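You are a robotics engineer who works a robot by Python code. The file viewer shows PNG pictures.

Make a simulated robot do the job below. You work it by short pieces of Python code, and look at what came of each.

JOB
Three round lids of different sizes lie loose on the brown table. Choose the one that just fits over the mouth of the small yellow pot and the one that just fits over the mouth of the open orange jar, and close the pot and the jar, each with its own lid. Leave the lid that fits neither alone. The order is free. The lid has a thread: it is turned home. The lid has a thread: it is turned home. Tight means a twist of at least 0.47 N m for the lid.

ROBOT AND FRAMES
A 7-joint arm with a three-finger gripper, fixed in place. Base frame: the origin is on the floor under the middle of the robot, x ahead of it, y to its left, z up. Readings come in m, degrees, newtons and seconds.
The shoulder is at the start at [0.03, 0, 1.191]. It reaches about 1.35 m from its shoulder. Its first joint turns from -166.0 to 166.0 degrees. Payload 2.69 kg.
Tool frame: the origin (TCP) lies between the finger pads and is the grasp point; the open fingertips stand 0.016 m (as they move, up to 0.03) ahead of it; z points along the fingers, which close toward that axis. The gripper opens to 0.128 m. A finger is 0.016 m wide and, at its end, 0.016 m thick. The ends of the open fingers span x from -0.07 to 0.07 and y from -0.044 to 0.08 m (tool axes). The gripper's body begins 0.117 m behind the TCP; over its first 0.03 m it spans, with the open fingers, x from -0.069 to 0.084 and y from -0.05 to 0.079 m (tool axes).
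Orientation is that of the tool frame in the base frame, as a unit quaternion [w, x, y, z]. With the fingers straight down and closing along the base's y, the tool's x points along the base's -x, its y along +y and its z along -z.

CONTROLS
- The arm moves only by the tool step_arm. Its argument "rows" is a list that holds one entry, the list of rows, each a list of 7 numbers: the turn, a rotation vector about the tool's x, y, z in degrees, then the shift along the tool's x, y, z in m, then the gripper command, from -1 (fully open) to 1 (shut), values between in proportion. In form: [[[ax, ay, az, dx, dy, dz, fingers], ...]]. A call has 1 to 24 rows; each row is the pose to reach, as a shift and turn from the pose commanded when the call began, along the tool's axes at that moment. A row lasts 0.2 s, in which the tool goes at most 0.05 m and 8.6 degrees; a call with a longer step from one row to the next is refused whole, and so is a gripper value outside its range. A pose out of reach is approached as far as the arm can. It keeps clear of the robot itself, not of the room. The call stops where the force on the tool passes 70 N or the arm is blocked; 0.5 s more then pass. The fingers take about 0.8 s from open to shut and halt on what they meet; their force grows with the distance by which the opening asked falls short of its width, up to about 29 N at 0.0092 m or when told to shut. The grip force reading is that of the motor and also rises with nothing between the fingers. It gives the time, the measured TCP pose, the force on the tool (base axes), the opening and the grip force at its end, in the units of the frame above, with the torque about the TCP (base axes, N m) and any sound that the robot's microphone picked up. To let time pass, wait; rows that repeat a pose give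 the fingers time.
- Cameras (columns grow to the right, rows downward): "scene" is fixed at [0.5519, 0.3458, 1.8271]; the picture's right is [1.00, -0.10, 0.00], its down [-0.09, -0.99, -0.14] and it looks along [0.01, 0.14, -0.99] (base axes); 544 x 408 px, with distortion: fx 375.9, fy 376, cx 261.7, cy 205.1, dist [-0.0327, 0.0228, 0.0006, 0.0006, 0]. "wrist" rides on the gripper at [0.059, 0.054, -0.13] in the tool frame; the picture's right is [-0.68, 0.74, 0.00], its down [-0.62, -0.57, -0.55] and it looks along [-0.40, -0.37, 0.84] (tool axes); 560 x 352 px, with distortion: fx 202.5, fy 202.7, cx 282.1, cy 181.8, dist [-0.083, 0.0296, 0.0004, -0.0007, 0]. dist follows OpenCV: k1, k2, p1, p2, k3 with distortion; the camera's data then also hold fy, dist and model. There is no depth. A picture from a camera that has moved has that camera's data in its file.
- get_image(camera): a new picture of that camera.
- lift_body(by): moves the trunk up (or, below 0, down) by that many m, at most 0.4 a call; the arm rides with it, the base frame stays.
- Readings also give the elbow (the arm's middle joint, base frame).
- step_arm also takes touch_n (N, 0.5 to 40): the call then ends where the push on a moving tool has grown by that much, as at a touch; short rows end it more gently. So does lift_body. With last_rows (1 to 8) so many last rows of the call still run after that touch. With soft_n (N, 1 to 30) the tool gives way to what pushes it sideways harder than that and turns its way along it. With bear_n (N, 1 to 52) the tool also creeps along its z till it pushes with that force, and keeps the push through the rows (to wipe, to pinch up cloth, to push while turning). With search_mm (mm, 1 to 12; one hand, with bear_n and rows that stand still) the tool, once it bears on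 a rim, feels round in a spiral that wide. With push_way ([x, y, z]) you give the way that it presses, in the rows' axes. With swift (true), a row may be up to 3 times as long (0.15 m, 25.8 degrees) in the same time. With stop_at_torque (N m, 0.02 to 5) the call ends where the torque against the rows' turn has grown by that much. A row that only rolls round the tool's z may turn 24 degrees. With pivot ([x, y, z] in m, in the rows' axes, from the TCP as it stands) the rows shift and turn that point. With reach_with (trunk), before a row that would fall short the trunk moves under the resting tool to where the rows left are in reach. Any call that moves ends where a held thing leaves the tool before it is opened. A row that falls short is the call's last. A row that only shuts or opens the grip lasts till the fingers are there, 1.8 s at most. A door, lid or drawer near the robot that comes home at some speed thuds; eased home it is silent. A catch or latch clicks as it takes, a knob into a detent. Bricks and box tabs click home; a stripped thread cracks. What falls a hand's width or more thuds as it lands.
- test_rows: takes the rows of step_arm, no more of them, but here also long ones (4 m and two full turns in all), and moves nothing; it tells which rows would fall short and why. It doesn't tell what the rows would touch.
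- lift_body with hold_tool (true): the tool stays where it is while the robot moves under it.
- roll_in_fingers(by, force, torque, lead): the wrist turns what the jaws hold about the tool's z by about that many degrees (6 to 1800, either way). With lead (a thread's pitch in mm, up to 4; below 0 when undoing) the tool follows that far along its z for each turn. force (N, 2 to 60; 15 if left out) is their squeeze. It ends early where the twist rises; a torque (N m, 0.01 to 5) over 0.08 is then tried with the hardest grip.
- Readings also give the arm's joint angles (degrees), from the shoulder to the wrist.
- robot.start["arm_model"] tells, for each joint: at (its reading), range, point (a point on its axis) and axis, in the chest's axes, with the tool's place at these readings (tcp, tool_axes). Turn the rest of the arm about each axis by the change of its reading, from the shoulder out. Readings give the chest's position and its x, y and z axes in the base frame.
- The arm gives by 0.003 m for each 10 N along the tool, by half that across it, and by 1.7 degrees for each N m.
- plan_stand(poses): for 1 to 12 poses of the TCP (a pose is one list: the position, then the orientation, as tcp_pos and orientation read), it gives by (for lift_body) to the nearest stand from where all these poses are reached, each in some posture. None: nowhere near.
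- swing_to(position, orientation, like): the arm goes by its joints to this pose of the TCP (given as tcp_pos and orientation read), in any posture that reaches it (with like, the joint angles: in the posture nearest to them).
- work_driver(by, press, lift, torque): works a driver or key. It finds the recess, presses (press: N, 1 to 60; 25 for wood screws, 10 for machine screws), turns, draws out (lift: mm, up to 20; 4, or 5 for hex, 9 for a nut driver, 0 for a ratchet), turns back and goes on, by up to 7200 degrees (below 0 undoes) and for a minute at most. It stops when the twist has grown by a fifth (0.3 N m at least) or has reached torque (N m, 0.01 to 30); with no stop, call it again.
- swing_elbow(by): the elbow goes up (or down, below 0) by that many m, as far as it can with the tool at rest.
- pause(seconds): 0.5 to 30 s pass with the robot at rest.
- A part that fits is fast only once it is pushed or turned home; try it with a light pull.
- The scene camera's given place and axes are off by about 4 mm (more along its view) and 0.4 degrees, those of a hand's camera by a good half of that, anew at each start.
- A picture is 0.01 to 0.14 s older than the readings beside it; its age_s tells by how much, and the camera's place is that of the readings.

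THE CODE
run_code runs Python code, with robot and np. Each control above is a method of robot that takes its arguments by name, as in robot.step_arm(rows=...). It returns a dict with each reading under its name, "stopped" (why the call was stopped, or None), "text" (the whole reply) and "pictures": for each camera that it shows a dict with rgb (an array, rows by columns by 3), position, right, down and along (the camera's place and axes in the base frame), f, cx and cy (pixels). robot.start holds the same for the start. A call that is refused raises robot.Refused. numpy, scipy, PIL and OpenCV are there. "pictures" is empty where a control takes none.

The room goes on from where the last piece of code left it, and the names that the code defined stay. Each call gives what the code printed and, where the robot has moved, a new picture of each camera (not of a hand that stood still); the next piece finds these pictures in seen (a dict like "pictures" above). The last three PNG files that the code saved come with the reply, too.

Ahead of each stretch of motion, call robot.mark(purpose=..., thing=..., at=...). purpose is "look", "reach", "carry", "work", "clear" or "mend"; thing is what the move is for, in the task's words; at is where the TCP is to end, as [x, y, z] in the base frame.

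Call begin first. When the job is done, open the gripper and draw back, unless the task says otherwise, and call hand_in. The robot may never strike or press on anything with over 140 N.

Request:
begin()

```text
The code runs in /workdir/runs/start0.
time_s: 0.0
tcp_pos: [0.3414, 0.635, 1.1302]
orientation: [0.0, 0.0, 1.0, 0.0]
force: [-0.4, 0.1, -0.8]
torque: [0.01, 0.02, 0.01]
gripper_width: 0.1278
grasp_force: 0.0
joint angles: [-63.8, 9.1, 30.5, 82.9, 0.0, 57.4, 63.8]
elbow: [0.1411, 0.2268, 1.6471]
trunk travel left (down, up): [-0.138, 0.212]
chest position: [-0.0008, -0.0014, 1.1908]
chest axes: [[1.0, -0.0001, 0.0], [0.0001, 1.0, -0.0001], [0.0, 0.0001, 1.0]]
at 0 s; pictures: scene, wrist
```

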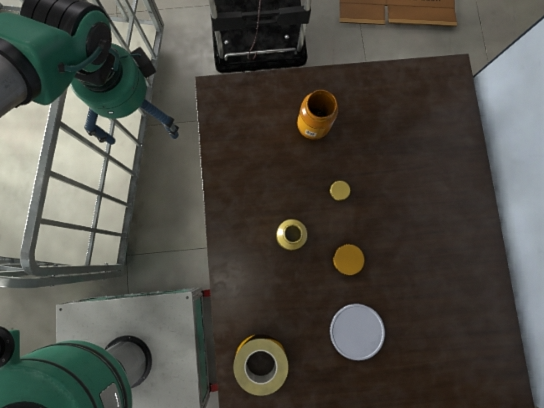

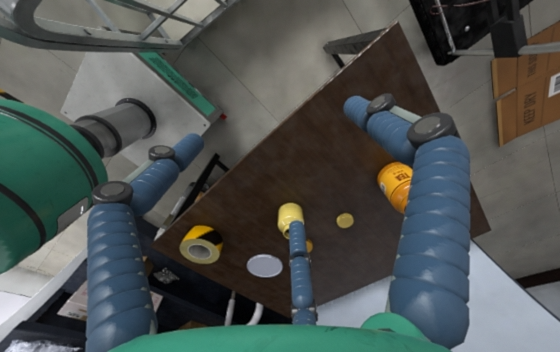

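```python
import cv2, numpy as np
from PIL import Image
s=robot.start
print(s.keys())
for k,v in s.items():
    if k!='pictures': print(k,v)
for c,p in s['pictures'].items():
    print(c,{k:v for k,v in p.items() if k!='rgb'})
sc=s['pictures']['scene']; wr=s['pictures']['wrist']
def crop(p,x0,y0,x1,y1,k,name):
    im=p['rgb'] if isinstance(p,dict) else p
    im=cv2.resize(np.asarray(im)[y0:y1,x0:x1].astype(np.uint8),None,fx=k,fy=k,interpolation=cv2.INTER_CUBIC)
    Image.fromarray(im).save(name)
crop(sc,220,70,420,408,4,'a.png')
crop(wr,160,130,440,300,5,'b.png')
```

```text
dict_keys(['stopped', 'text', 'time_s', 'tcp_pos', 'orientation', 'force', 'torque', 'gripper_width', 'grasp_force', 'joint angles', 'elbow', 'trunk travel left (down, up)', 'chest position', 'chest axes', 'pictures', 'arm_model'])
stopped None
text time_s: 0.0
tcp_pos: [0.3414, 0.635, 1.1302]
orientation: [0.0, 0.0, 1.0, 0.0]
force: [-0.4, 0.1, -0.8]
torque: [0.01, 0.02, 0.01]
gripper_width: 0.1278
grasp_force: 0.0
joint angles: [-63.8, 9.1, 30.5, 82.9, 0.0, 57.4, 63.8]
elbow: [0.1411, 0.2268, 1.6471]
trunk travel left (down, up): [-0.138, 0.212]
chest position: [-0.0008, -0.0014, 1.1908]
chest axes: [[1.0, -0.0001, 0.0], [0.0001, 1.0, -0.0001], [0.0, 0.0001, 1.0]]
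time_s 0.0
tcp_pos [0.3414, 0.635, 1.1302]
orientation [0.0, 0.0, 1.0, 0.0]
force [-0.4, 0.1, -0.8]
torque [0.01, 0.02, 0.01]
gripper_width 0.1278
grasp_force 0.0
joint angles [-63.8, 9.1, 30.5, 82.9, 0.0, 57.4, 63.8]
elbow [0.1411, 0.2268, 1.6471]
trunk travel left (down, up) [-0.138, 0.212]
chest position [-0.0008, -0.0014, 1.1908]
chest axes [[1.0, -0.0001, 0.0], [0.0001, 1.0, -0.0001], [0.0, 0.0001, 1.0]]
arm_model {'at': [-63.84, 9.15, 30.5, 82.94, 0.0, 57.41, 63.84], 'range': [[-164.0, 164.0], [-84.0, 118.0], [-26.0, 95.0], [2.0, 147.0], [-164.0, 164.0], [-115.0, 115.0], [-172.0, 172.0]], 'point': [[0.0299, -0.0001, -0.1777], [0.0299, -0.0002, 0.0003], [0.0492, 0.0391, 0.2724], [0.142, 0.228, 0.4559], [0.2132, 0.3729, 0.4062], [0.3417, 0.6346, 0.2199], [0.3417, 0.6346, 0.1499]], 'axis': [[0.0, 0.0001, -1.0], [-0.8976, 0.4409, 0.0], [-0.8976, 0.4409, 0.0], [-0.8976, 0.4409, 0.0], [0.3715, 0.7563, -0.5385], [-0.8976, 0.4408, 0.0], [0.0001, 0.0001, -1.0]], 'slides': [False, False, False, False, False, False, False], 'tcp': [0.3417, 0.6347, -0.0601], 'tool_axes': [[-1.0, -0.0001, -0.0001], [-0.0001, 1.0, 0.0001], [0.0001, 0.0001, -1.0]]}
scene {'position': array([0.5519, 0.3458, 1.8271]), 'right': array([ 0.9955, -0.0952,  0.    ]), 'down': array([-0.0943, -0.9861, -0.1368]), 'along': array([ 0.013 ,  0.1361, -0.9906]), 'f': 375.9, 'cx': 261.7, 'cy': 205.1, 'fy': 376.0, 'dist': array([-0.0327,  0.0228,  0.0006,  0.0006,  0.    ]), 'model': 'radial', 'age_s': 0.024}
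wrist {'position': array([0.2829, 0.6899, 1.2601]), 'right': array([0.6777, 0.7354, 0.0022]), 'down': array([ 0.6142, -0.5677,  0.5482]), 'along': array([ 0.4044, -0.3701, -0.8364]), 'f': 202.5, 'cx': 282.1, 'cy': 181.8, 'fy': 202.7, 'dist': array([-0.083 ,  0.0296,  0.0004, -0.0007,  0.    ]), 'model': 'radial', 'age_s': 0.055}
at 0 s; pictures: a.png, b.png
```

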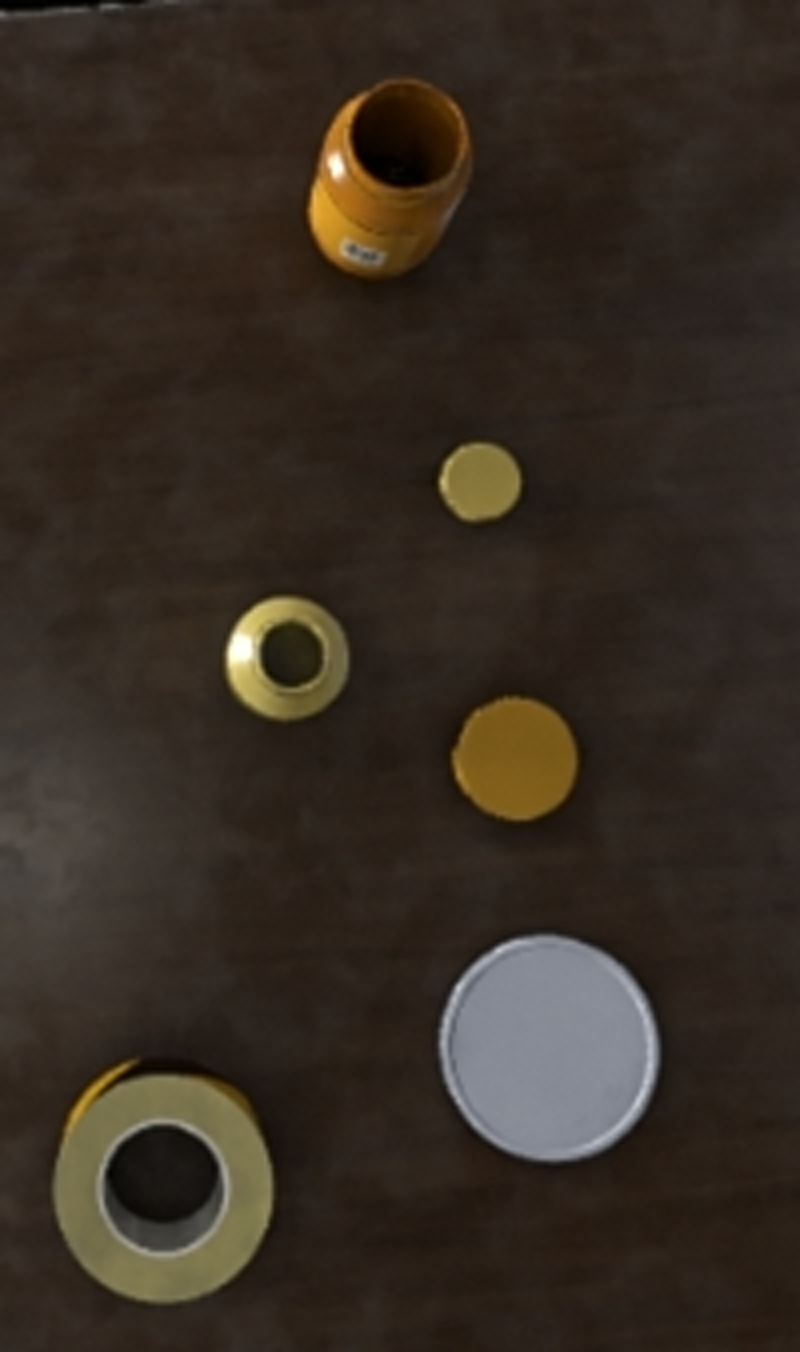

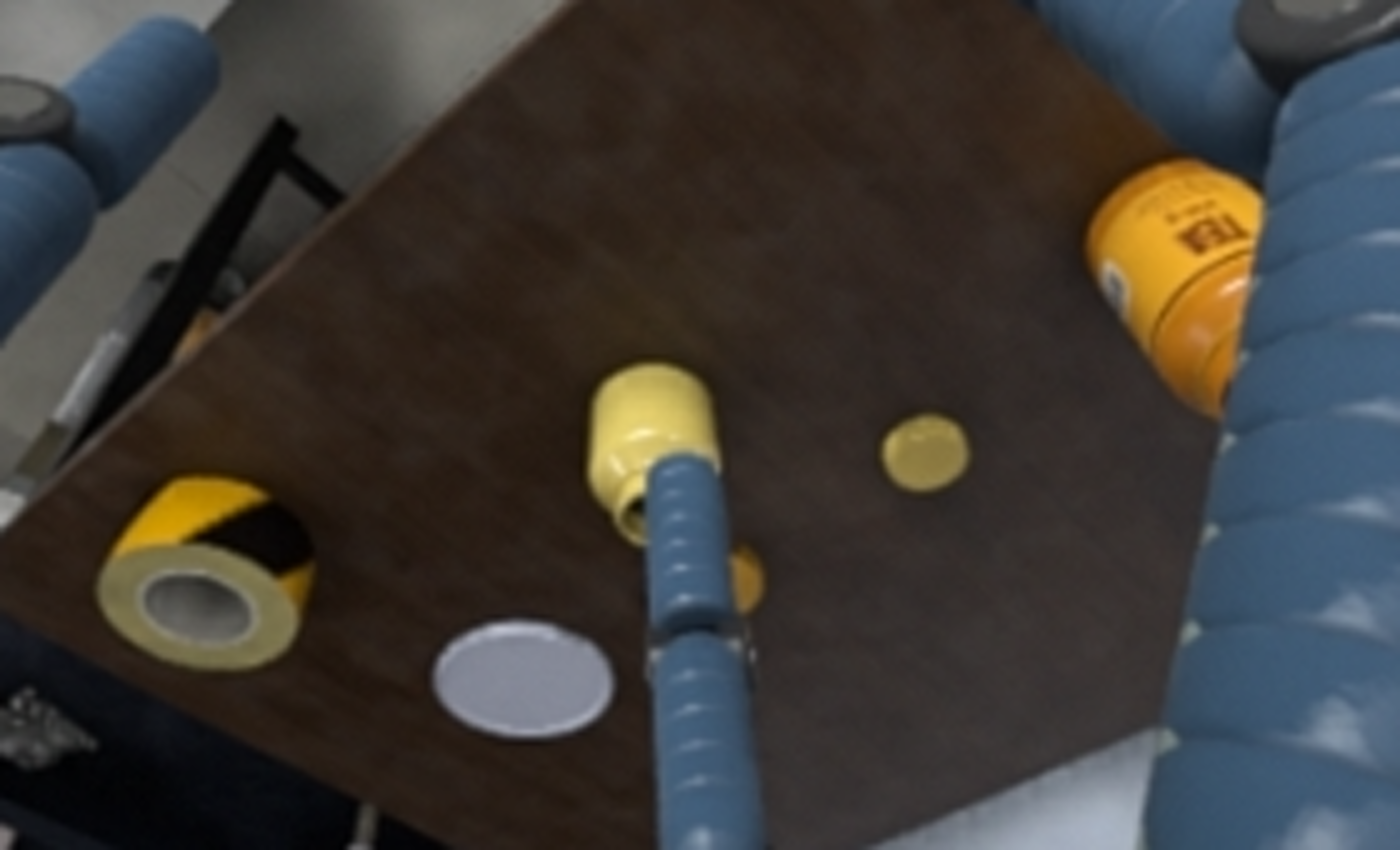

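```python
from scipy.spatial.transform import Rotation as Rot
from scipy.optimize import least_squares
def Kmat(p): return np.array([[p['f'],0,p['cx']],[0,p.get('fy',p['f']),p['cy']],[0,0,1.]])
def Rc(p):
    R=np.array([p['right'],p['down'],p['along']],float).T
    u,_,vt=np.linalg.svd(R); return u@vt
def ray(p,uv):
    uv=np.atleast_2d(np.array(uv,float))
    n=cv2.undistortPointsIter(uv.reshape(-1,1,2),Kmat(p),np.array(p['dist']),None,None,(3,100,1e-10)).reshape(-1,2)
    d=np.c_[n,np.ones(len(n))]@Rc(p).T
    d/=np.linalg.norm(d,axis=1)[:,None]
    return d
def proj(p,X):
    X=np.atleast_2d(np.array(X,float))
    c=(X-p['position'])@Rc(p)
    x=c[:,0]/c[:,2];y=c[:,1]/c[:,2];k1,k2,p1,p2,k3=p['dist'];r2=x*x+y*y
    f=1+k1*r2+k2*r2*r2+k3*r2**3
    xd=x*f+2*p1*x*y+p2*(r2+2*x*x); yd=y*f+p1*(r2+2*y*y)+2*p2*x*y
    return np.c_[p['f']*xd+p['cx'],p['fy']*yd+p['cy']]
def onz(p,uv,z):
    d=ray(p,uv); t=(z-p['position'][2])/d[:,2]
    return p['position']+d*t[:,None]
def tri(obs):
    A=np.zeros((3,3));b=np.zeros(3)
    for p,uv in obs:
        d=ray(p,uv)[0];M=np.eye(3)-np.outer(d,d);A+=M;b+=M@p['position']
    X=np.linalg.solve(A,b)
    return X,[np.round(proj(p,X)[0]-uv,2) for p,uv in obs]
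S=lambda x,y:(220+x/4-.5,70+y/4-.5)
W=lambda x,y:(160+x/5-.5,130+y/5-.5)
np.set_printoptions(precision=4,suppress=True)
print('small',tri([(sc,S(481,482)),(wr,W(927,457))]))
print('grey',tri([(sc,S(550,1048)),(wr,W(523,682))]))
print('tape',tri([(sc,S(164,1187)),(wr,W(198,606))]))
print('potmouth',tri([(sc,S(292,654)),(wr,W(657,515))]))
print('corner',tri([(sc,(195.5,77)),(wr,(398,23))]))
print('corner',tri([(sc,(468.5,54)),(wr,(490,229))]))
```

```text
small (array([0.7958, 0.5159, 0.7528]), [array([-0.02,  0.03]), array([0.03, 0.  ])])
grey (array([0.7967, 0.1144, 0.7432]), [array([-0.15,  0.16]), array([0.14, 0.01])])
tape (array([0.5218, 0.0631, 0.7967]), [array([ 0.1 , -0.07]), array([-0.09, -0.01])])
potmouth (array([0.6382, 0.4001, 0.8386]), [array([-0.07,  0.09]), array([0.1 , 0.01])])
corner (array([0.4029, 0.9048, 0.753 ]), [array([ 0.01, -0.15]), array([-0.24,  0.12])])
corner (array([1.2576, 0.9104, 0.735 ]), [array([-0.03,  0.18]), array([ 0.19, -0.  ])])
at 0 s; pictures: none, as the robot has not moved
```

```python
def grab(cam,n=6):
    ims=[]
    for i in range(n):
        r=robot.get_image(camera=cam); p=r['pictures'][cam]; ims.append(p['rgb'].astype(float))
    p=dict(p); p['rgb']=np.mean(ims,0); p['r']={k:v for k,v in r.items() if k!='pictures'}
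    p['sd']=np.std(ims,0).mean()
    return p
sc0=grab('scene'); wr0=grab('wrist')
print(sc0['sd'],wr0['sd'],sc0['r'])
crop(sc0,285,80,350,150,14,'a.png')
crop(sc0,268,170,375,285,9,'b.png')
crop(wr0,265,150,425,260,8,'c.png')
```

```text
0.6828226376723364 2.3238317919694276 {'stopped': None, 'text': 'taken', 'taken': ''}
at 0 s; pictures: a.png, b.png, c.png
```

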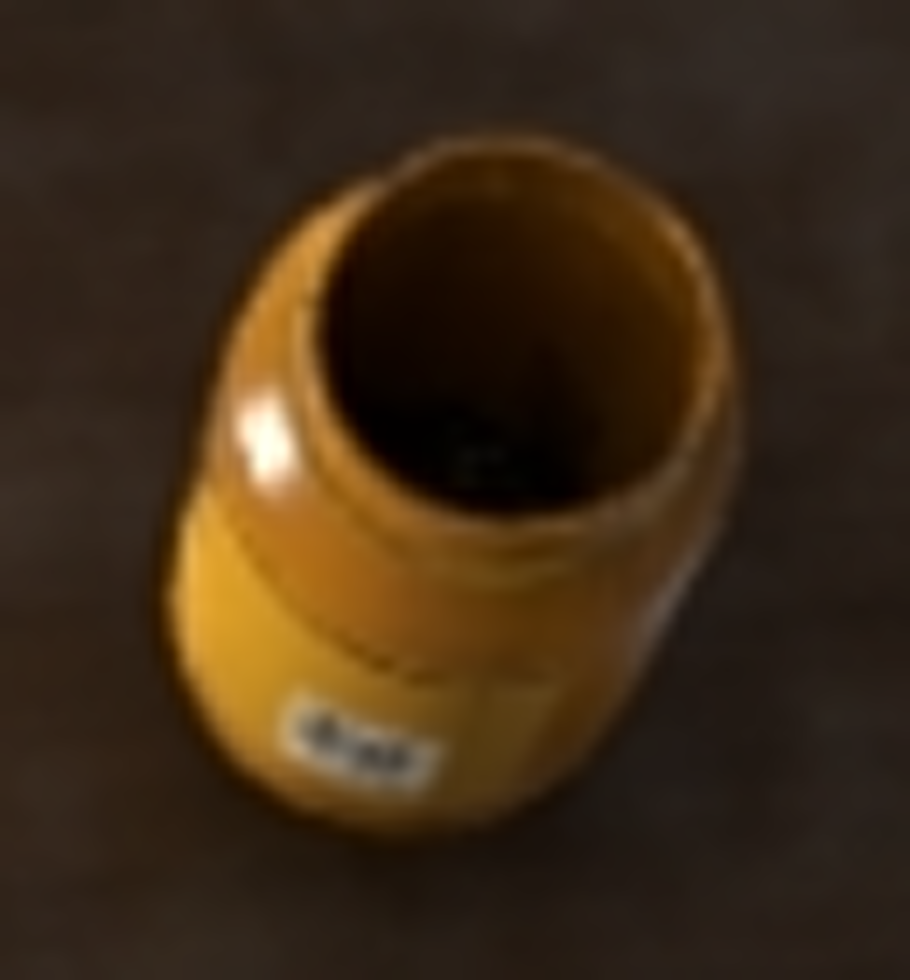

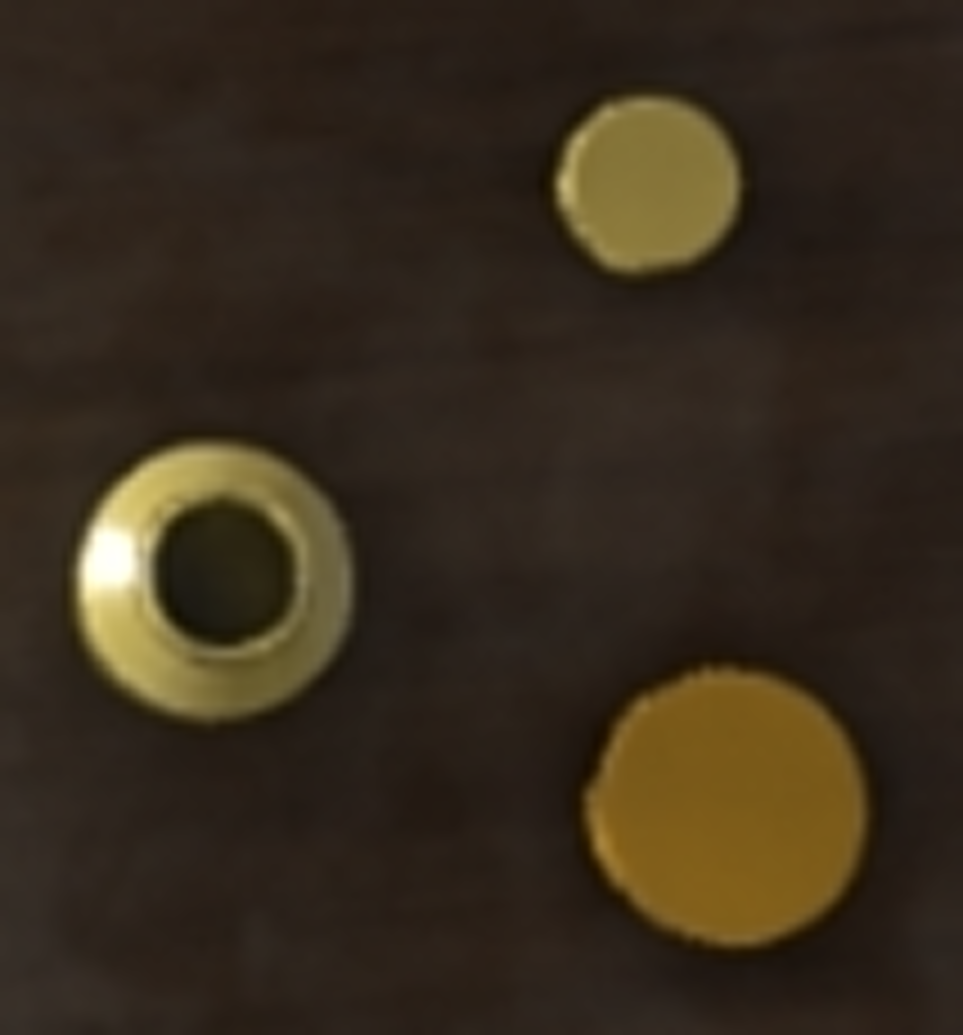

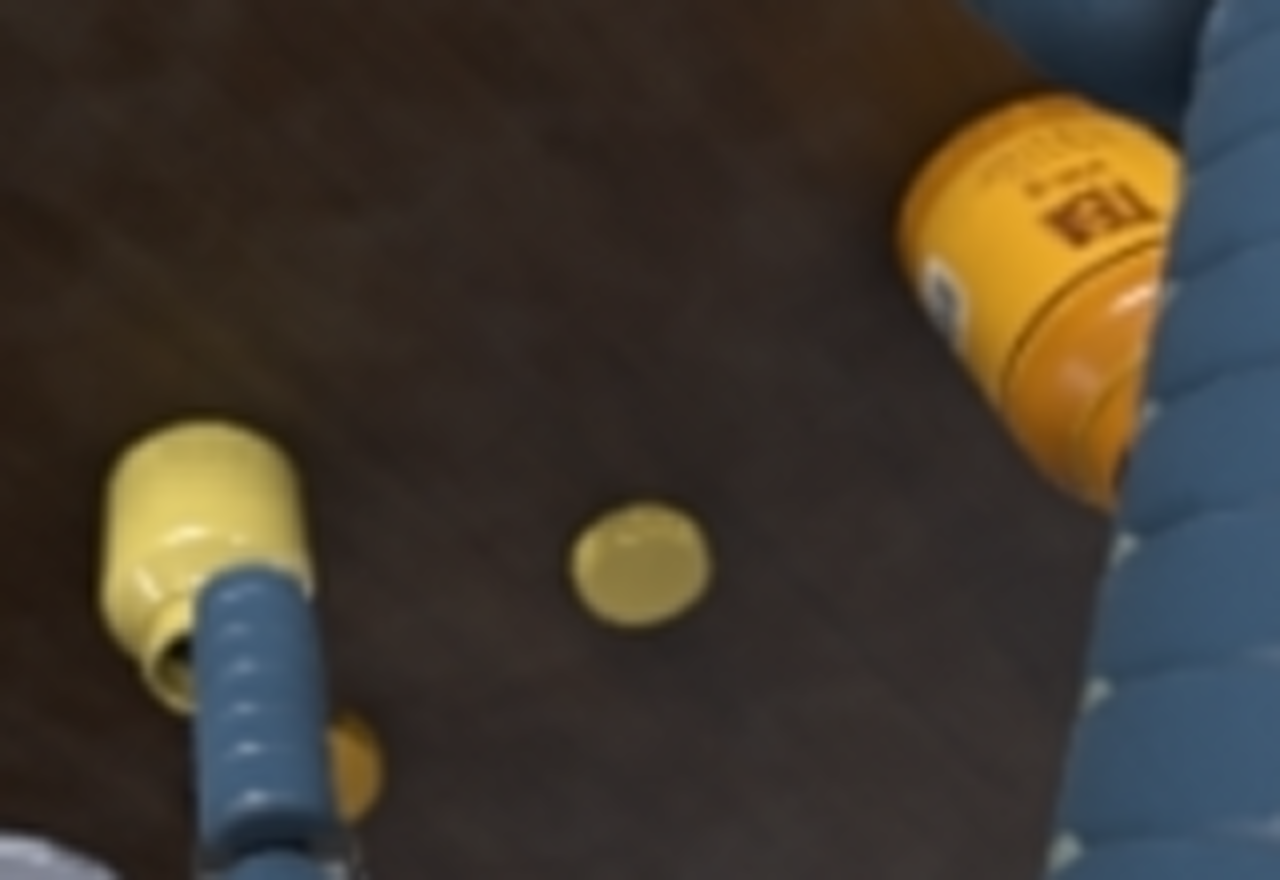

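```python
A=lambda x,y:(285+x/14-.5,80+y/14-.5)
B=lambda x,y:(268+x/9-.5,170+y/9-.5)
print('jar base',onz(sc0,A(410,610),0.745))
for z in (0.86,0.88,0.9,0.92):
    P=onz(sc0,[A(517,330),A(305,330),A(730,330)],z);print(z,P[0],np.linalg.norm(P[1]-P[2]))
P=onz(sc0,[B(226,572),B(140,572),B(312,572)],0.839);print('pot mouth',P[0],np.linalg.norm(P[1]-P[2]))
P=onz(sc0,[B(215,580),B(77,580),B(354,580)],0.81);print('pot body',P[0],np.linalg.norm(P[1]-P[2]))
P=onz(sc0,[B(655,180),B(570,180),B(741,180)],0.753);print('small lid',P[0],np.linalg.norm(P[1]-P[2]))
P=onz(sc0,[B(732,808),B(732,668),B(732,947)],0.753);print('orange lid',P[0],np.linalg.norm(P[1]-P[2]))

def Rq(q): return Rot.from_quat([q[1],q[2],q[3],q[0]])
def qR(R):
    q=R.as_quat(); return [q[3],q[0],q[1],q[2]]
R0=Rq([0,0,1,0])
def Ryaw(a): return R0*Rot.from_euler('z',a,degrees=True)   # a: clockwise from above
cmd={'p':np.array([0.3414,0.635,1.1302]),'a':0.0}
def rows_for(pts):
    # pts: list of (pos, a, grip)
    R=Ryaw(cmd['a'])
    return [[0,0,float(a-cmd['a'])]+[float(v) for v in R.inv().apply(np.array(p)-cmd['p'])]+[float(g)] for p,a,g in pts]
def ease(n):
    t=np.arange(1,n+1)/n
    return 0.5*t+0.5*(3*t**2-2*t**3)
def line(p,a,g,n,g0=None):
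    p=np.array(p,float)
    return [(cmd['p']+(p-cmd['p'])*s,cmd['a']+(a-cmd['a'])*s,g if g0 is None else g0+(g-g0)*s) for s in ease(n)]
pts=[(cmd['p']+(np.array([0.796,0.516,0.9])-cmd['p'])*s,-180*s,-1) for s in np.arange(1,25)/24]
print(robot.test_rows(rows=[rows_for(pts)])['text'])
print(robot.plan_stand(poses=[[0.796,0.516,0.765]+qR(Ryaw(-190)),[0.638,0.4,0.86]+qR(Ryaw(-190)),[0.8,0.31,0.765]+qR(Ryaw(-190)),[0.745,0.72,0.92]+qR(Ryaw(-190))]))
```

```text
jar base [[0.7454 0.7271 0.745 ]]
0.86 [0.752  0.7409 0.86  ] 0.08227669500996787
0.88 [0.7479 0.7327 0.88  ] 0.08057518130900701
0.9 [0.7438 0.7245 0.9   ] 0.078873667608046
0.92 [0.7396 0.7164 0.92  ] 0.07717215390708501
pot mouth [0.6387 0.4001 0.839 ] 0.05022043755405519
pot body [0.6377 0.3996 0.81  ] 0.08322538316601913
small lid [0.7975 0.5172 0.753 ] 0.055313385435527114
orange lid [0.797  0.3157 0.753 ] 0.08704005281803302
every row is in reach
{'stopped': None, 'text': 'by: None', 'by': None, 'pictures': {}}
at 0 s; pictures: scene, wrist
```

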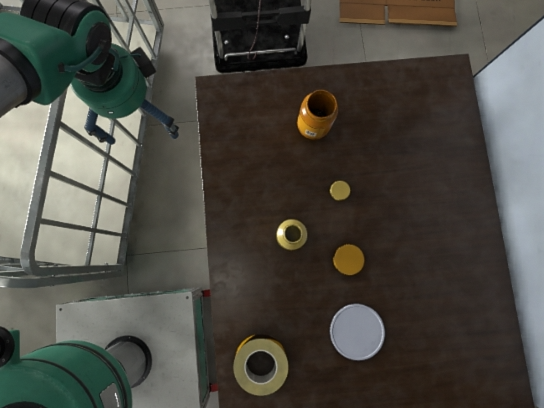

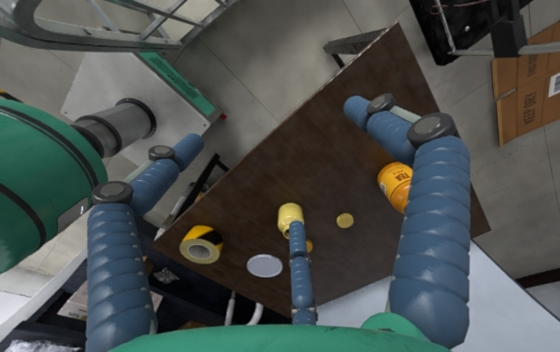

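```python
for P in ([0.796,0.516,0.765],[0.638,0.4,0.86],[0.8,0.31,0.765],[0.745,0.726,0.92],[0.745,0.726,0.96]):
    print(P,[ (a,robot.plan_stand(poses=[P+qR(Ryaw(a))])['by']) for a in (-190,-90,0,100)])
    for a in (-180,0):
        print('   ',a,robot.test_rows(rows=[rows_for([(P,a,-1)])])['text'])
```

```text
[0.796, 0.516, 0.765] [(-190, -0.1), (-90, -0.1), (0, -0.1), (100, -0.1)]
    -180 every row is in reach
    0 every row is in reach
[0.638, 0.4, 0.86] [(-190, 0.0), (-90, 0.0), (0, 0.0), (100, 0.0)]
    -180 every row is in reach
    0 every row is in reach
[0.8, 0.31, 0.765] [(-190, 0.0), (-90, 0.0), (0, 0.0), (100, 0.0)]
    -180 every row is in reach
    0 every row is in reach
[0.745, 0.726, 0.92] [(-190, None), (-90, None), (0, None), (100, None)]
    -180 every row is in reach
    0 every row is in reach
[0.745, 0.726, 0.96] [(-190, None), (-90, None), (0, None), (100, None)]
    -180 every row is in reach
    0 every row is in reach
at 0 s; pictures: scene, wrist
```

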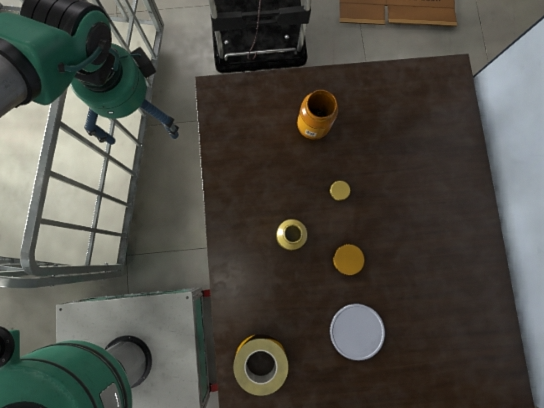

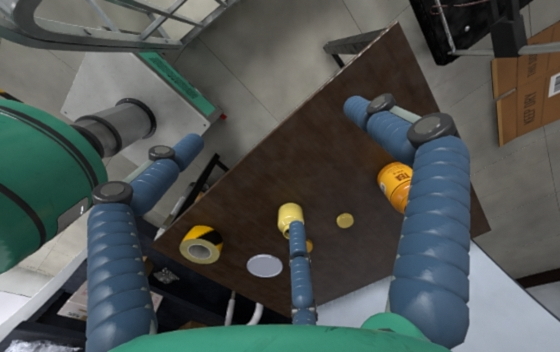

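```python
p0=np.array(s['tcp_pos']); 
cam_t=R0.inv().apply(wr['position']-p0); cam_R=R0.inv().as_matrix()@Rc(wr)
print(cam_t,cam_R)
def fakecam(P,a):
    R=Ryaw(a); M=R.as_matrix()@cam_R
    p=dict(wr); p['position']=np.array(P)+R.apply(cam_t); p['right'],p['down'],p['along']=M.T
    return p
objs={'pot':[0.6385,0.4,0.839],'jar':[0.745,0.726,0.897],'sl':[0.7965,0.5165,0.753],'ol':[0.797,0.3157,0.753]}
im=cv2.resize(wr['rgb'],None,fx=2,fy=2)
col={'pot':(255,255,0),'jar':(255,0,0),'sl':(0,255,0),'ol':(255,0,255)}
end=np.array([0.7965,0.5165,0.86])
for i,t in enumerate(np.linspace(0,1,11)):
    P=p0+(end-p0)*np.array([1-(1-t)**1.5,1-(1-t)**1.5,t**1.3])
    c=fakecam(P,-195*t)
    for k,X in objs.items():
        u=proj(c,X)[0]*2
        if abs(u).max()<2000:
            cv2.circle(im,tuple(int(v) for v in u),4,col[k],-1); cv2.putText(im,str(i),tuple(int(v)+4 for v in u),0,0.5,col[k],1)
Image.fromarray(im).save('a.png')
```

```text
[ 0.0585  0.0549 -0.1299] [[-0.6777 -0.6142 -0.4044]
 [ 0.7354 -0.5677 -0.3701]
 [-0.0022 -0.5482  0.8364]]
at 0 s; pictures: a.png
```

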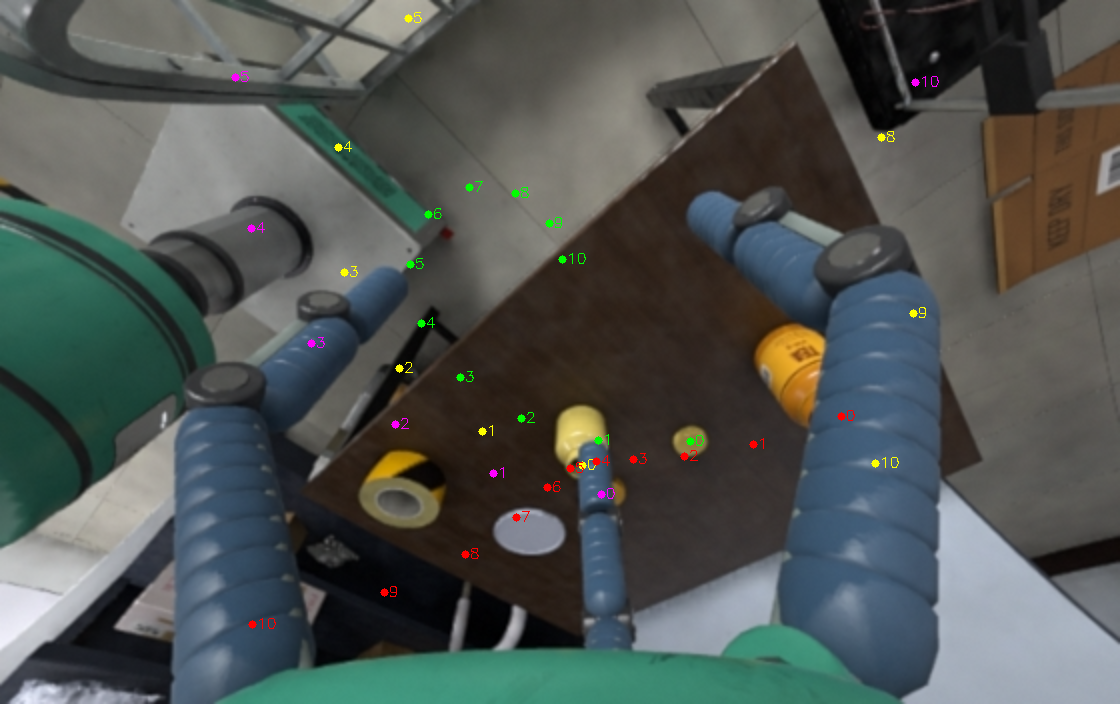

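```python
log=[]
def go(pts,**kw):
    r=robot.step_arm(rows=[rows_for(pts)],**kw)
    log.append(r)
    if r['stopped'] is None:
        cmd['p']=np.array(pts[-1][0],float); cmd['a']=pts[-1][1]
    else:
        sync(r)
    print(r['text']); print('yaw/tilt',yaw(r),tilt(r))
    return r
def yaw(r):
    j=r['joint angles']; guess=j[6]+j[0]
    M=(R0.inv()*Rq(r['orientation'])).as_matrix(); a=np.degrees(np.arctan2(M[1,0],M[0,0]))
    return a+360*np.round((guess-a)/360)
def tilt(r): return np.degrees(Rq(r['orientation']).apply([0,0,1])[:2])
def sync(r):
    cmd['p']=np.array(r['tcp_pos']); cmd['a']=yaw(r)
def path(t): return p0+(end-p0)*np.array([1-(1-t)**1.5,1-(1-t)**1.5,t**1.3])
robot.mark(purpose='reach',thing='small yellow lid',at=[0.7965,0.5165,0.77])
r=go([(path(t),-195*t,-1) for t in np.arange(1,20)/19*0.8])
w1=grab('wrist'); 
crop(w1,0,0,560,352,3,'a.png')
```

```text
time_s: 4.3
tcp_pos: [0.7563, 0.5276, 0.9281]
orientation: [0.002, 0.978, -0.207, 0.0]
force: [0.0, -0.1, 0.2]
torque: [0.01, 0.01, 0.04]
gripper_width: 0.1278
grasp_force: 0.0
joint angles: [-36.0, 41.5, 26.0, 57.2, -0.2, 55.4, -120.0]
elbow: [0.3985, 0.2675, 1.4592]
joints allow a turn about the tool's z of: [290.0, -50.0]
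trunk travel left (down, up): [-0.138, 0.212]
chest position: [-0.0009, -0.0015, 1.1908]
chest axes: [[1.0, 0.0, 0.0001], [0.0, 1.0, 0.0], [-0.0001, 0.0, 1.0]]
yaw/tilt -156.09879838429043 [-0.0475 -0.2243]
at 4 s; pictures: scene, wrist, a.png
```

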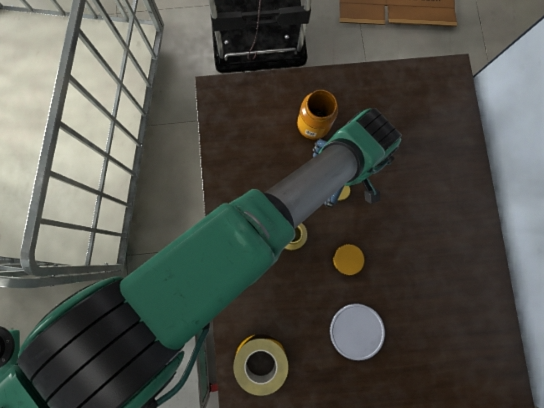

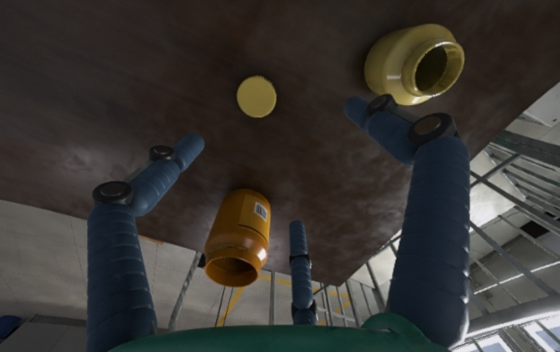

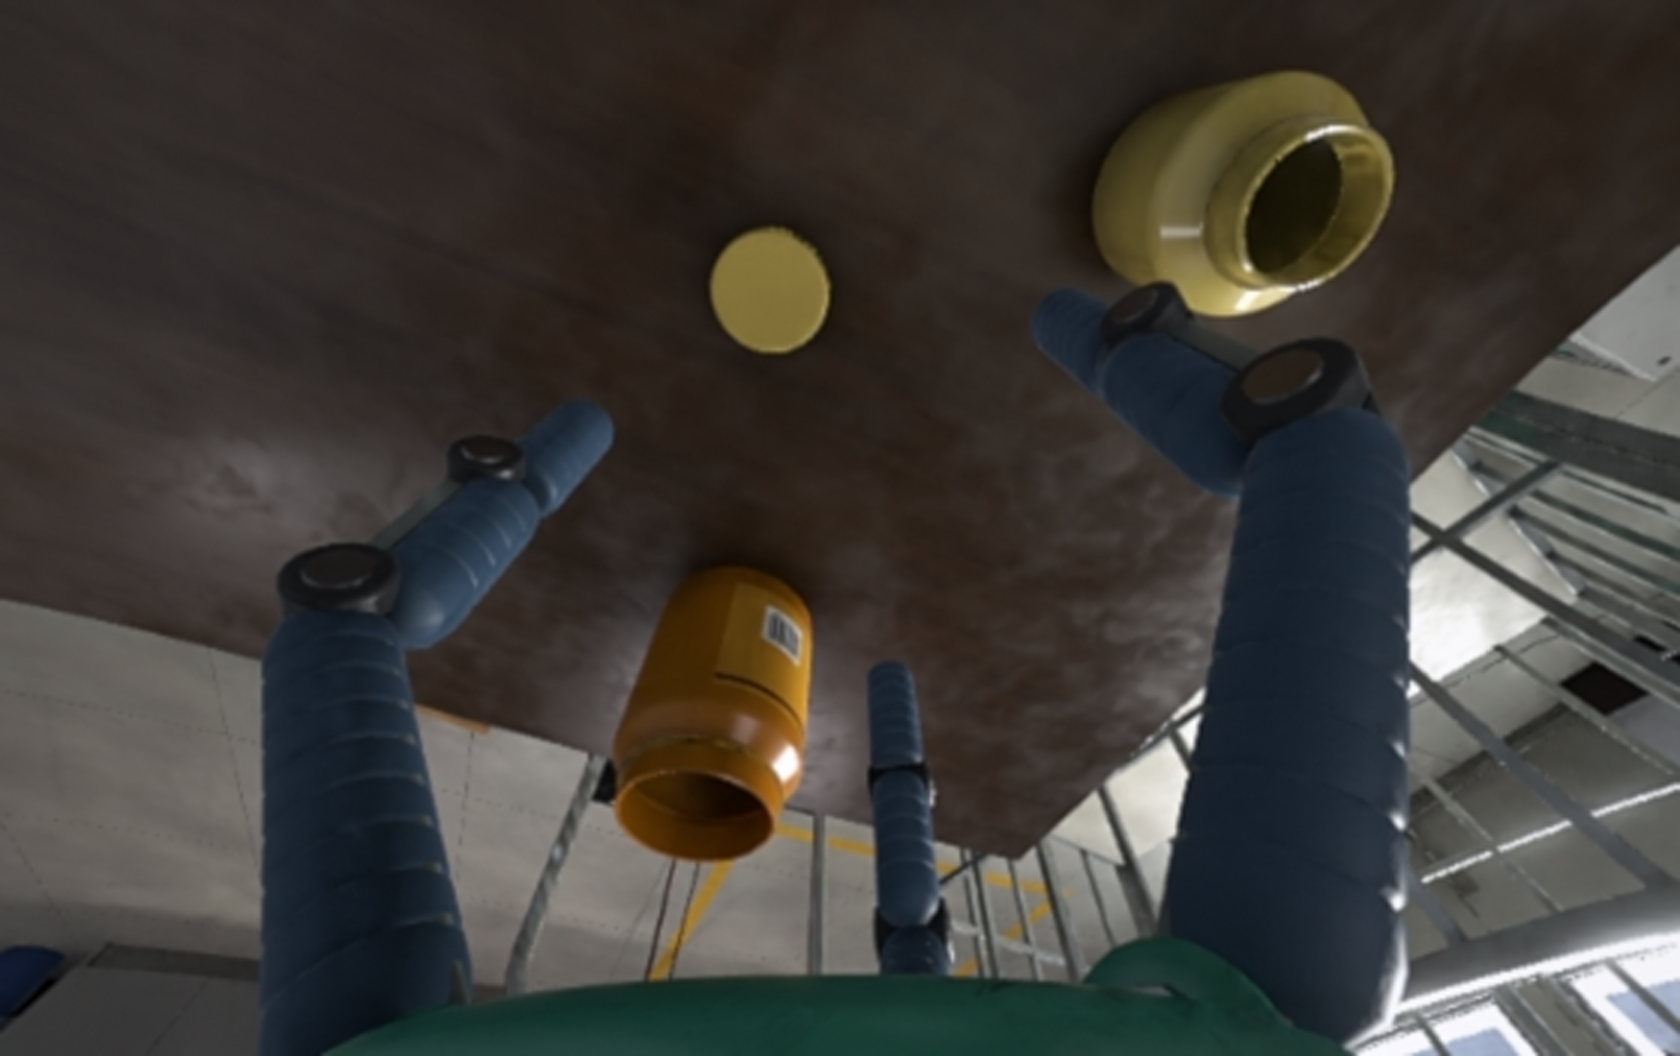

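```python
def gam(p,g=0.75):
    return 255*(np.clip(np.asarray(p['rgb'],float),0,255)/255)**g
crop(gam(w1),355,15,475,115,10,'a.png')
crop(gam(w1),190,180,290,295,10,'b.png')
crop(gam(w1),227,66,287,126,15,'c.png')
print({k:v for k,v in w1.items() if k!='rgb'})
```

```text
{'position': array([0.789 , 0.4547, 1.0595]), 'right': array([-0.9163, -0.4005,  0.0016]), 'down': array([-0.3346,  0.7678,  0.5464]), 'along': array([-0.22  ,  0.5   , -0.8375]), 'f': 202.5, 'cx': 282.1, 'cy': 181.8, 'fy': 202.7, 'dist': array([-0.083 ,  0.0296,  0.0004, -0.0007,  0.    ]), 'model': 'radial', 'age_s': 0.04, 'r': {'stopped': None, 'text': 'taken', 'taken': ''}, 'sd': np.float64(2.2485071416758666)}
at 4 s; pictures: a.png, b.png, c.png
```

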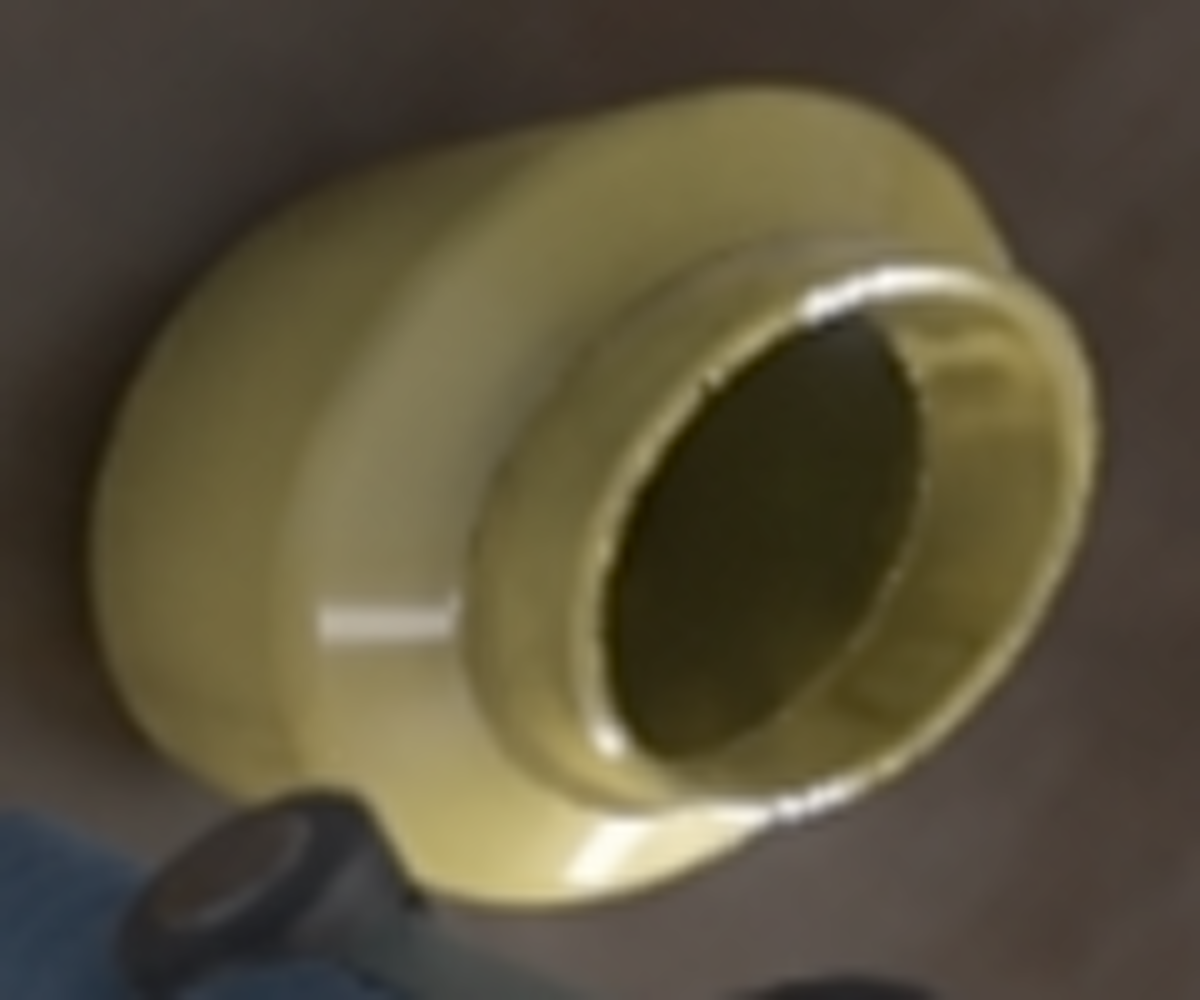

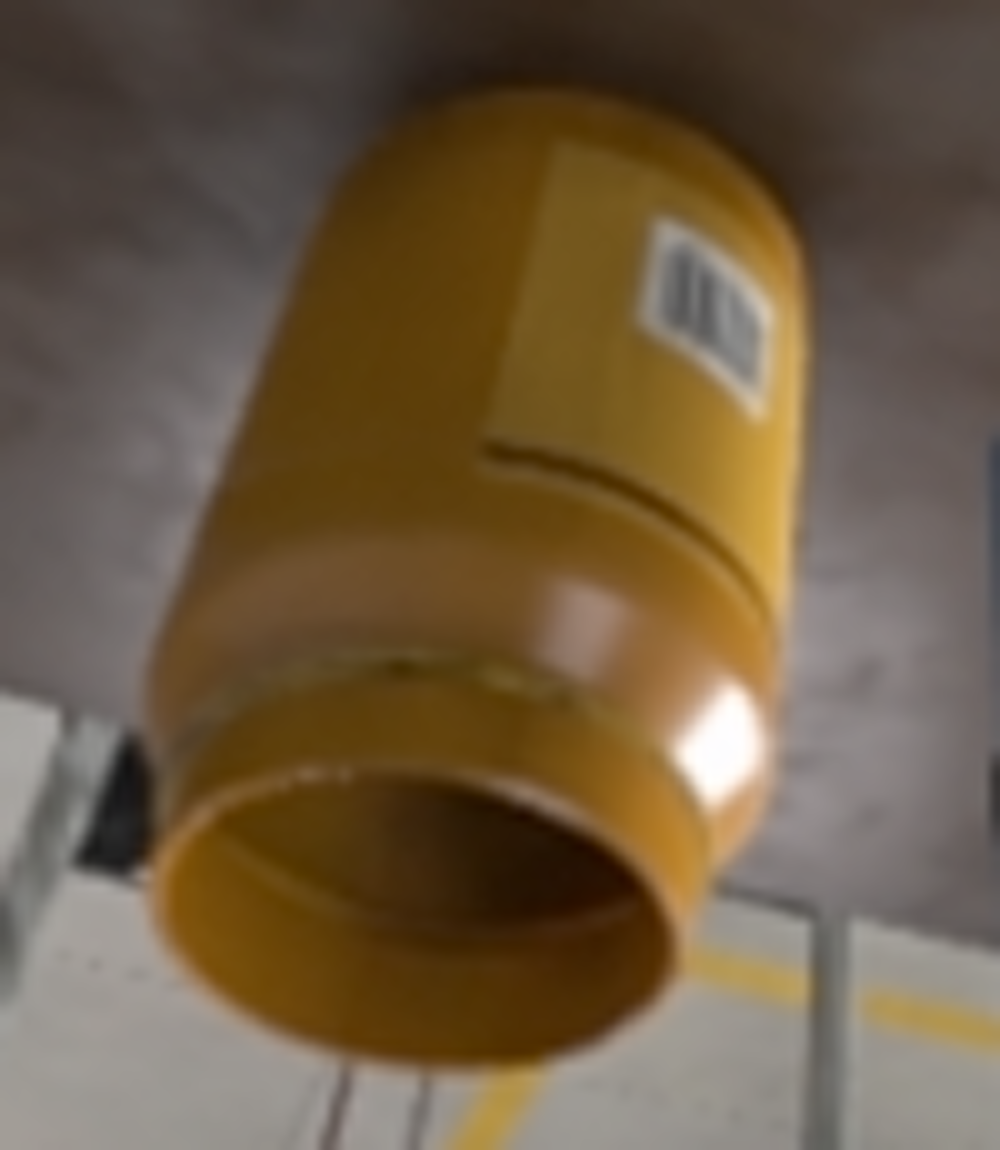

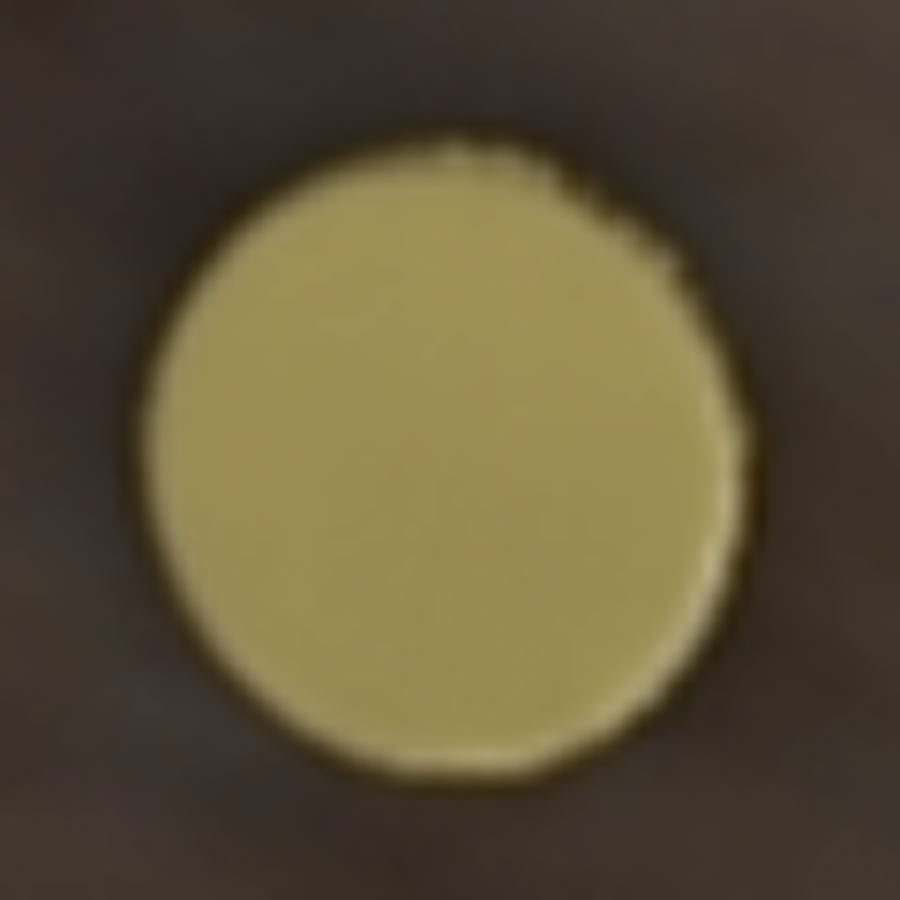

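```python
def C(x0,y0,k): return lambda pts:np.array([(x0+x/k-.5,y0+y/k-.5) for x,y in pts])
def circ(P):
    A=np.c_[2*P[:,:2],np.ones(len(P))]; b=(P[:,:2]**2).sum(1); x=np.linalg.lstsq(A,b,rcond=None)[0]
    r=np.sqrt(x[2]+x[0]**2+x[1]**2); return x[:2],2*r,np.std(np.linalg.norm(P[:,:2]-x[:2],axis=1))
pot1=C(355,15,10)([(1100,440),(1075,335),(1010,275),(910,260),(800,295),(700,365),(615,480),(575,610),(580,720),(650,800),(770,820),(870,790),(990,690),(1070,570)])
jar1=C(190,180,10)([(148,900),(185,825),(280,775),(400,757),(520,778),(620,835),(685,935),(650,1005),(560,1055),(450,1068),(330,1055),(220,995)])
sl1=C(227,66,15)([(143,440),(190,290),(300,185),(450,148),(600,205),(700,320),(748,470),(700,650),(600,742),(470,778),(310,735),(190,610)])
for nm,pts,zs,su in (('pot',pot1,(0.83,0.835,0.84,0.845),B(226,572)),('jar',jar1,(0.88,0.89,0.9),A(517,330)),('sl',sl1,(0.745,0.75,0.755),B(655,180))):
    for z in zs: print(nm,z,circ(onz(w1,pts,z)),onz(sc0,su,z)[0])
potbase=C(355,15,10)([(90,560),(105,420),(170,300),(260,220),(110,660),(170,760)])
for z in (0.735,0.74,0.745,0.75): print('potbase',z,circ(onz(w1,potbase,z)))
neck=C(355,15,10)([(470,600),(490,490),(570,370),(680,275),(490,720),(560,790)])
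for z in (0.815,0.82,0.825): print('neck',z,circ(onz(w1,neck,z)))
```

```text
pot 0.83 (array([0.636 , 0.4009]), np.float64(0.052100066766416826), np.float64(0.0002037729786149986)) [0.6394 0.4006 0.83  ]
pot 0.835 (array([0.6394, 0.4021]), np.float64(0.05096498905909349), np.float64(0.00019933348017021)) [0.639  0.4003 0.835 ]
pot 0.84 (array([0.6427, 0.4033]), np.float64(0.04982991135177158), np.float64(0.00019489398172544575)) [0.6386 0.4    0.84  ]
pot 0.845 (array([0.646 , 0.4044]), np.float64(0.048694833644426117), np.float64(0.0001904544832806837)) [0.6381 0.3998 0.845 ]
jar 0.88 (array([0.7469, 0.7443]), np.float64(0.08170905798533645), np.float64(0.0008469259166362441)) [0.7479 0.7327 0.88  ]
jar 0.89 (array([0.7493, 0.7281]), np.float64(0.07715702132876105), np.float64(0.0007997434143166621)) [0.7458 0.7286 0.89  ]
jar 0.9 (array([0.7516, 0.712 ]), np.float64(0.07260498467220965), np.float64(0.0007525609119971242)) [0.7438 0.7245 0.9   ]
sl 0.745 (array([0.8008, 0.5216]), np.float64(0.05911417970606323), np.float64(0.00020160194074229907)) [0.7994 0.5185 0.745 ]
sl 0.75 (array([0.8006, 0.5205]), np.float64(0.05817436762808263), np.float64(0.0001983968224475088)) [0.7982 0.5177 0.75  ]
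sl 0.755 (array([0.8004, 0.5195]), np.float64(0.05723455555008737), np.float64(0.00019519170415271904)) [0.7971 0.5169 0.755 ]
potbase 0.735 (array([0.6392, 0.4008]), np.float64(0.08416412986476869), np.float64(0.0006017671885137574))
potbase 0.74 (array([0.6415, 0.4016]), np.float64(0.08286730197777784), np.float64(0.000592494966810991))
potbase 0.745 (array([0.6438, 0.4024]), np.float64(0.08157047409081634), np.float64(0.0005832227451080728))
potbase 0.75 (array([0.6461, 0.4033]), np.float64(0.08027364620382821), np.float64(0.0005739505234052757))
neck 0.815 (array([0.6381, 0.401 ]), np.float64(0.055816366714204334), np.float64(0.0002194677006387532))
neck 0.82 (array([0.6412, 0.4021]), np.float64(0.05467492772208415), np.float64(0.00021497960860121526))
neck 0.825 (array([0.6442, 0.4032]), np.float64(0.05353348872996394), np.float64(0.00021049151656351631))
at 4 s; pictures: none, as the robot has not moved
```

```python
G=lambda w:1-2*w/0.128
P1=cmd['p'].copy(); P2=np.array([0.8005,0.520,0.805]); a1=cmd['a']
pts=[]
for t in ease(7):
    pts.append((P1+(P2-P1)*np.array([1-(1-t)**1.6,1-(1-t)**1.6,t]),a1+(-195-a1)*t,G(0.076)))
r=go(pts)
w2=grab('wrist'); crop(gam(w2),160,60,400,280,5,'a.png')
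```

```text
time_s: 6.2
tcp_pos: [0.8005, 0.5209, 0.8057]
orientation: [0.001, 0.991, 0.134, -0.002]
force: [-0.2, 0.3, -0.3]
torque: [-0.03, 0.04, -0.01]
gripper_width: 0.0758
grasp_force: 0.1
joint angles: [-34.0, 54.0, 24.8, 49.1, 0.0, 52.3, -161.2]
elbow: [0.4442, 0.2774, 1.3634]
joints allow a turn about the tool's z of: [330.0, -10.0]
trunk travel left (down, up): [-0.138, 0.212]
chest position: [-0.0005, -0.0014, 1.1908]
chest axes: [[1.0, 0.0, -0.0002], [0.0, 1.0, -0.0002], [0.0002, 0.0002, 1.0]]
yaw/tilt -195.4011354923191 [-0.2118 -0.1443]
at 6 s; pictures: scene, wrist, a.png
```

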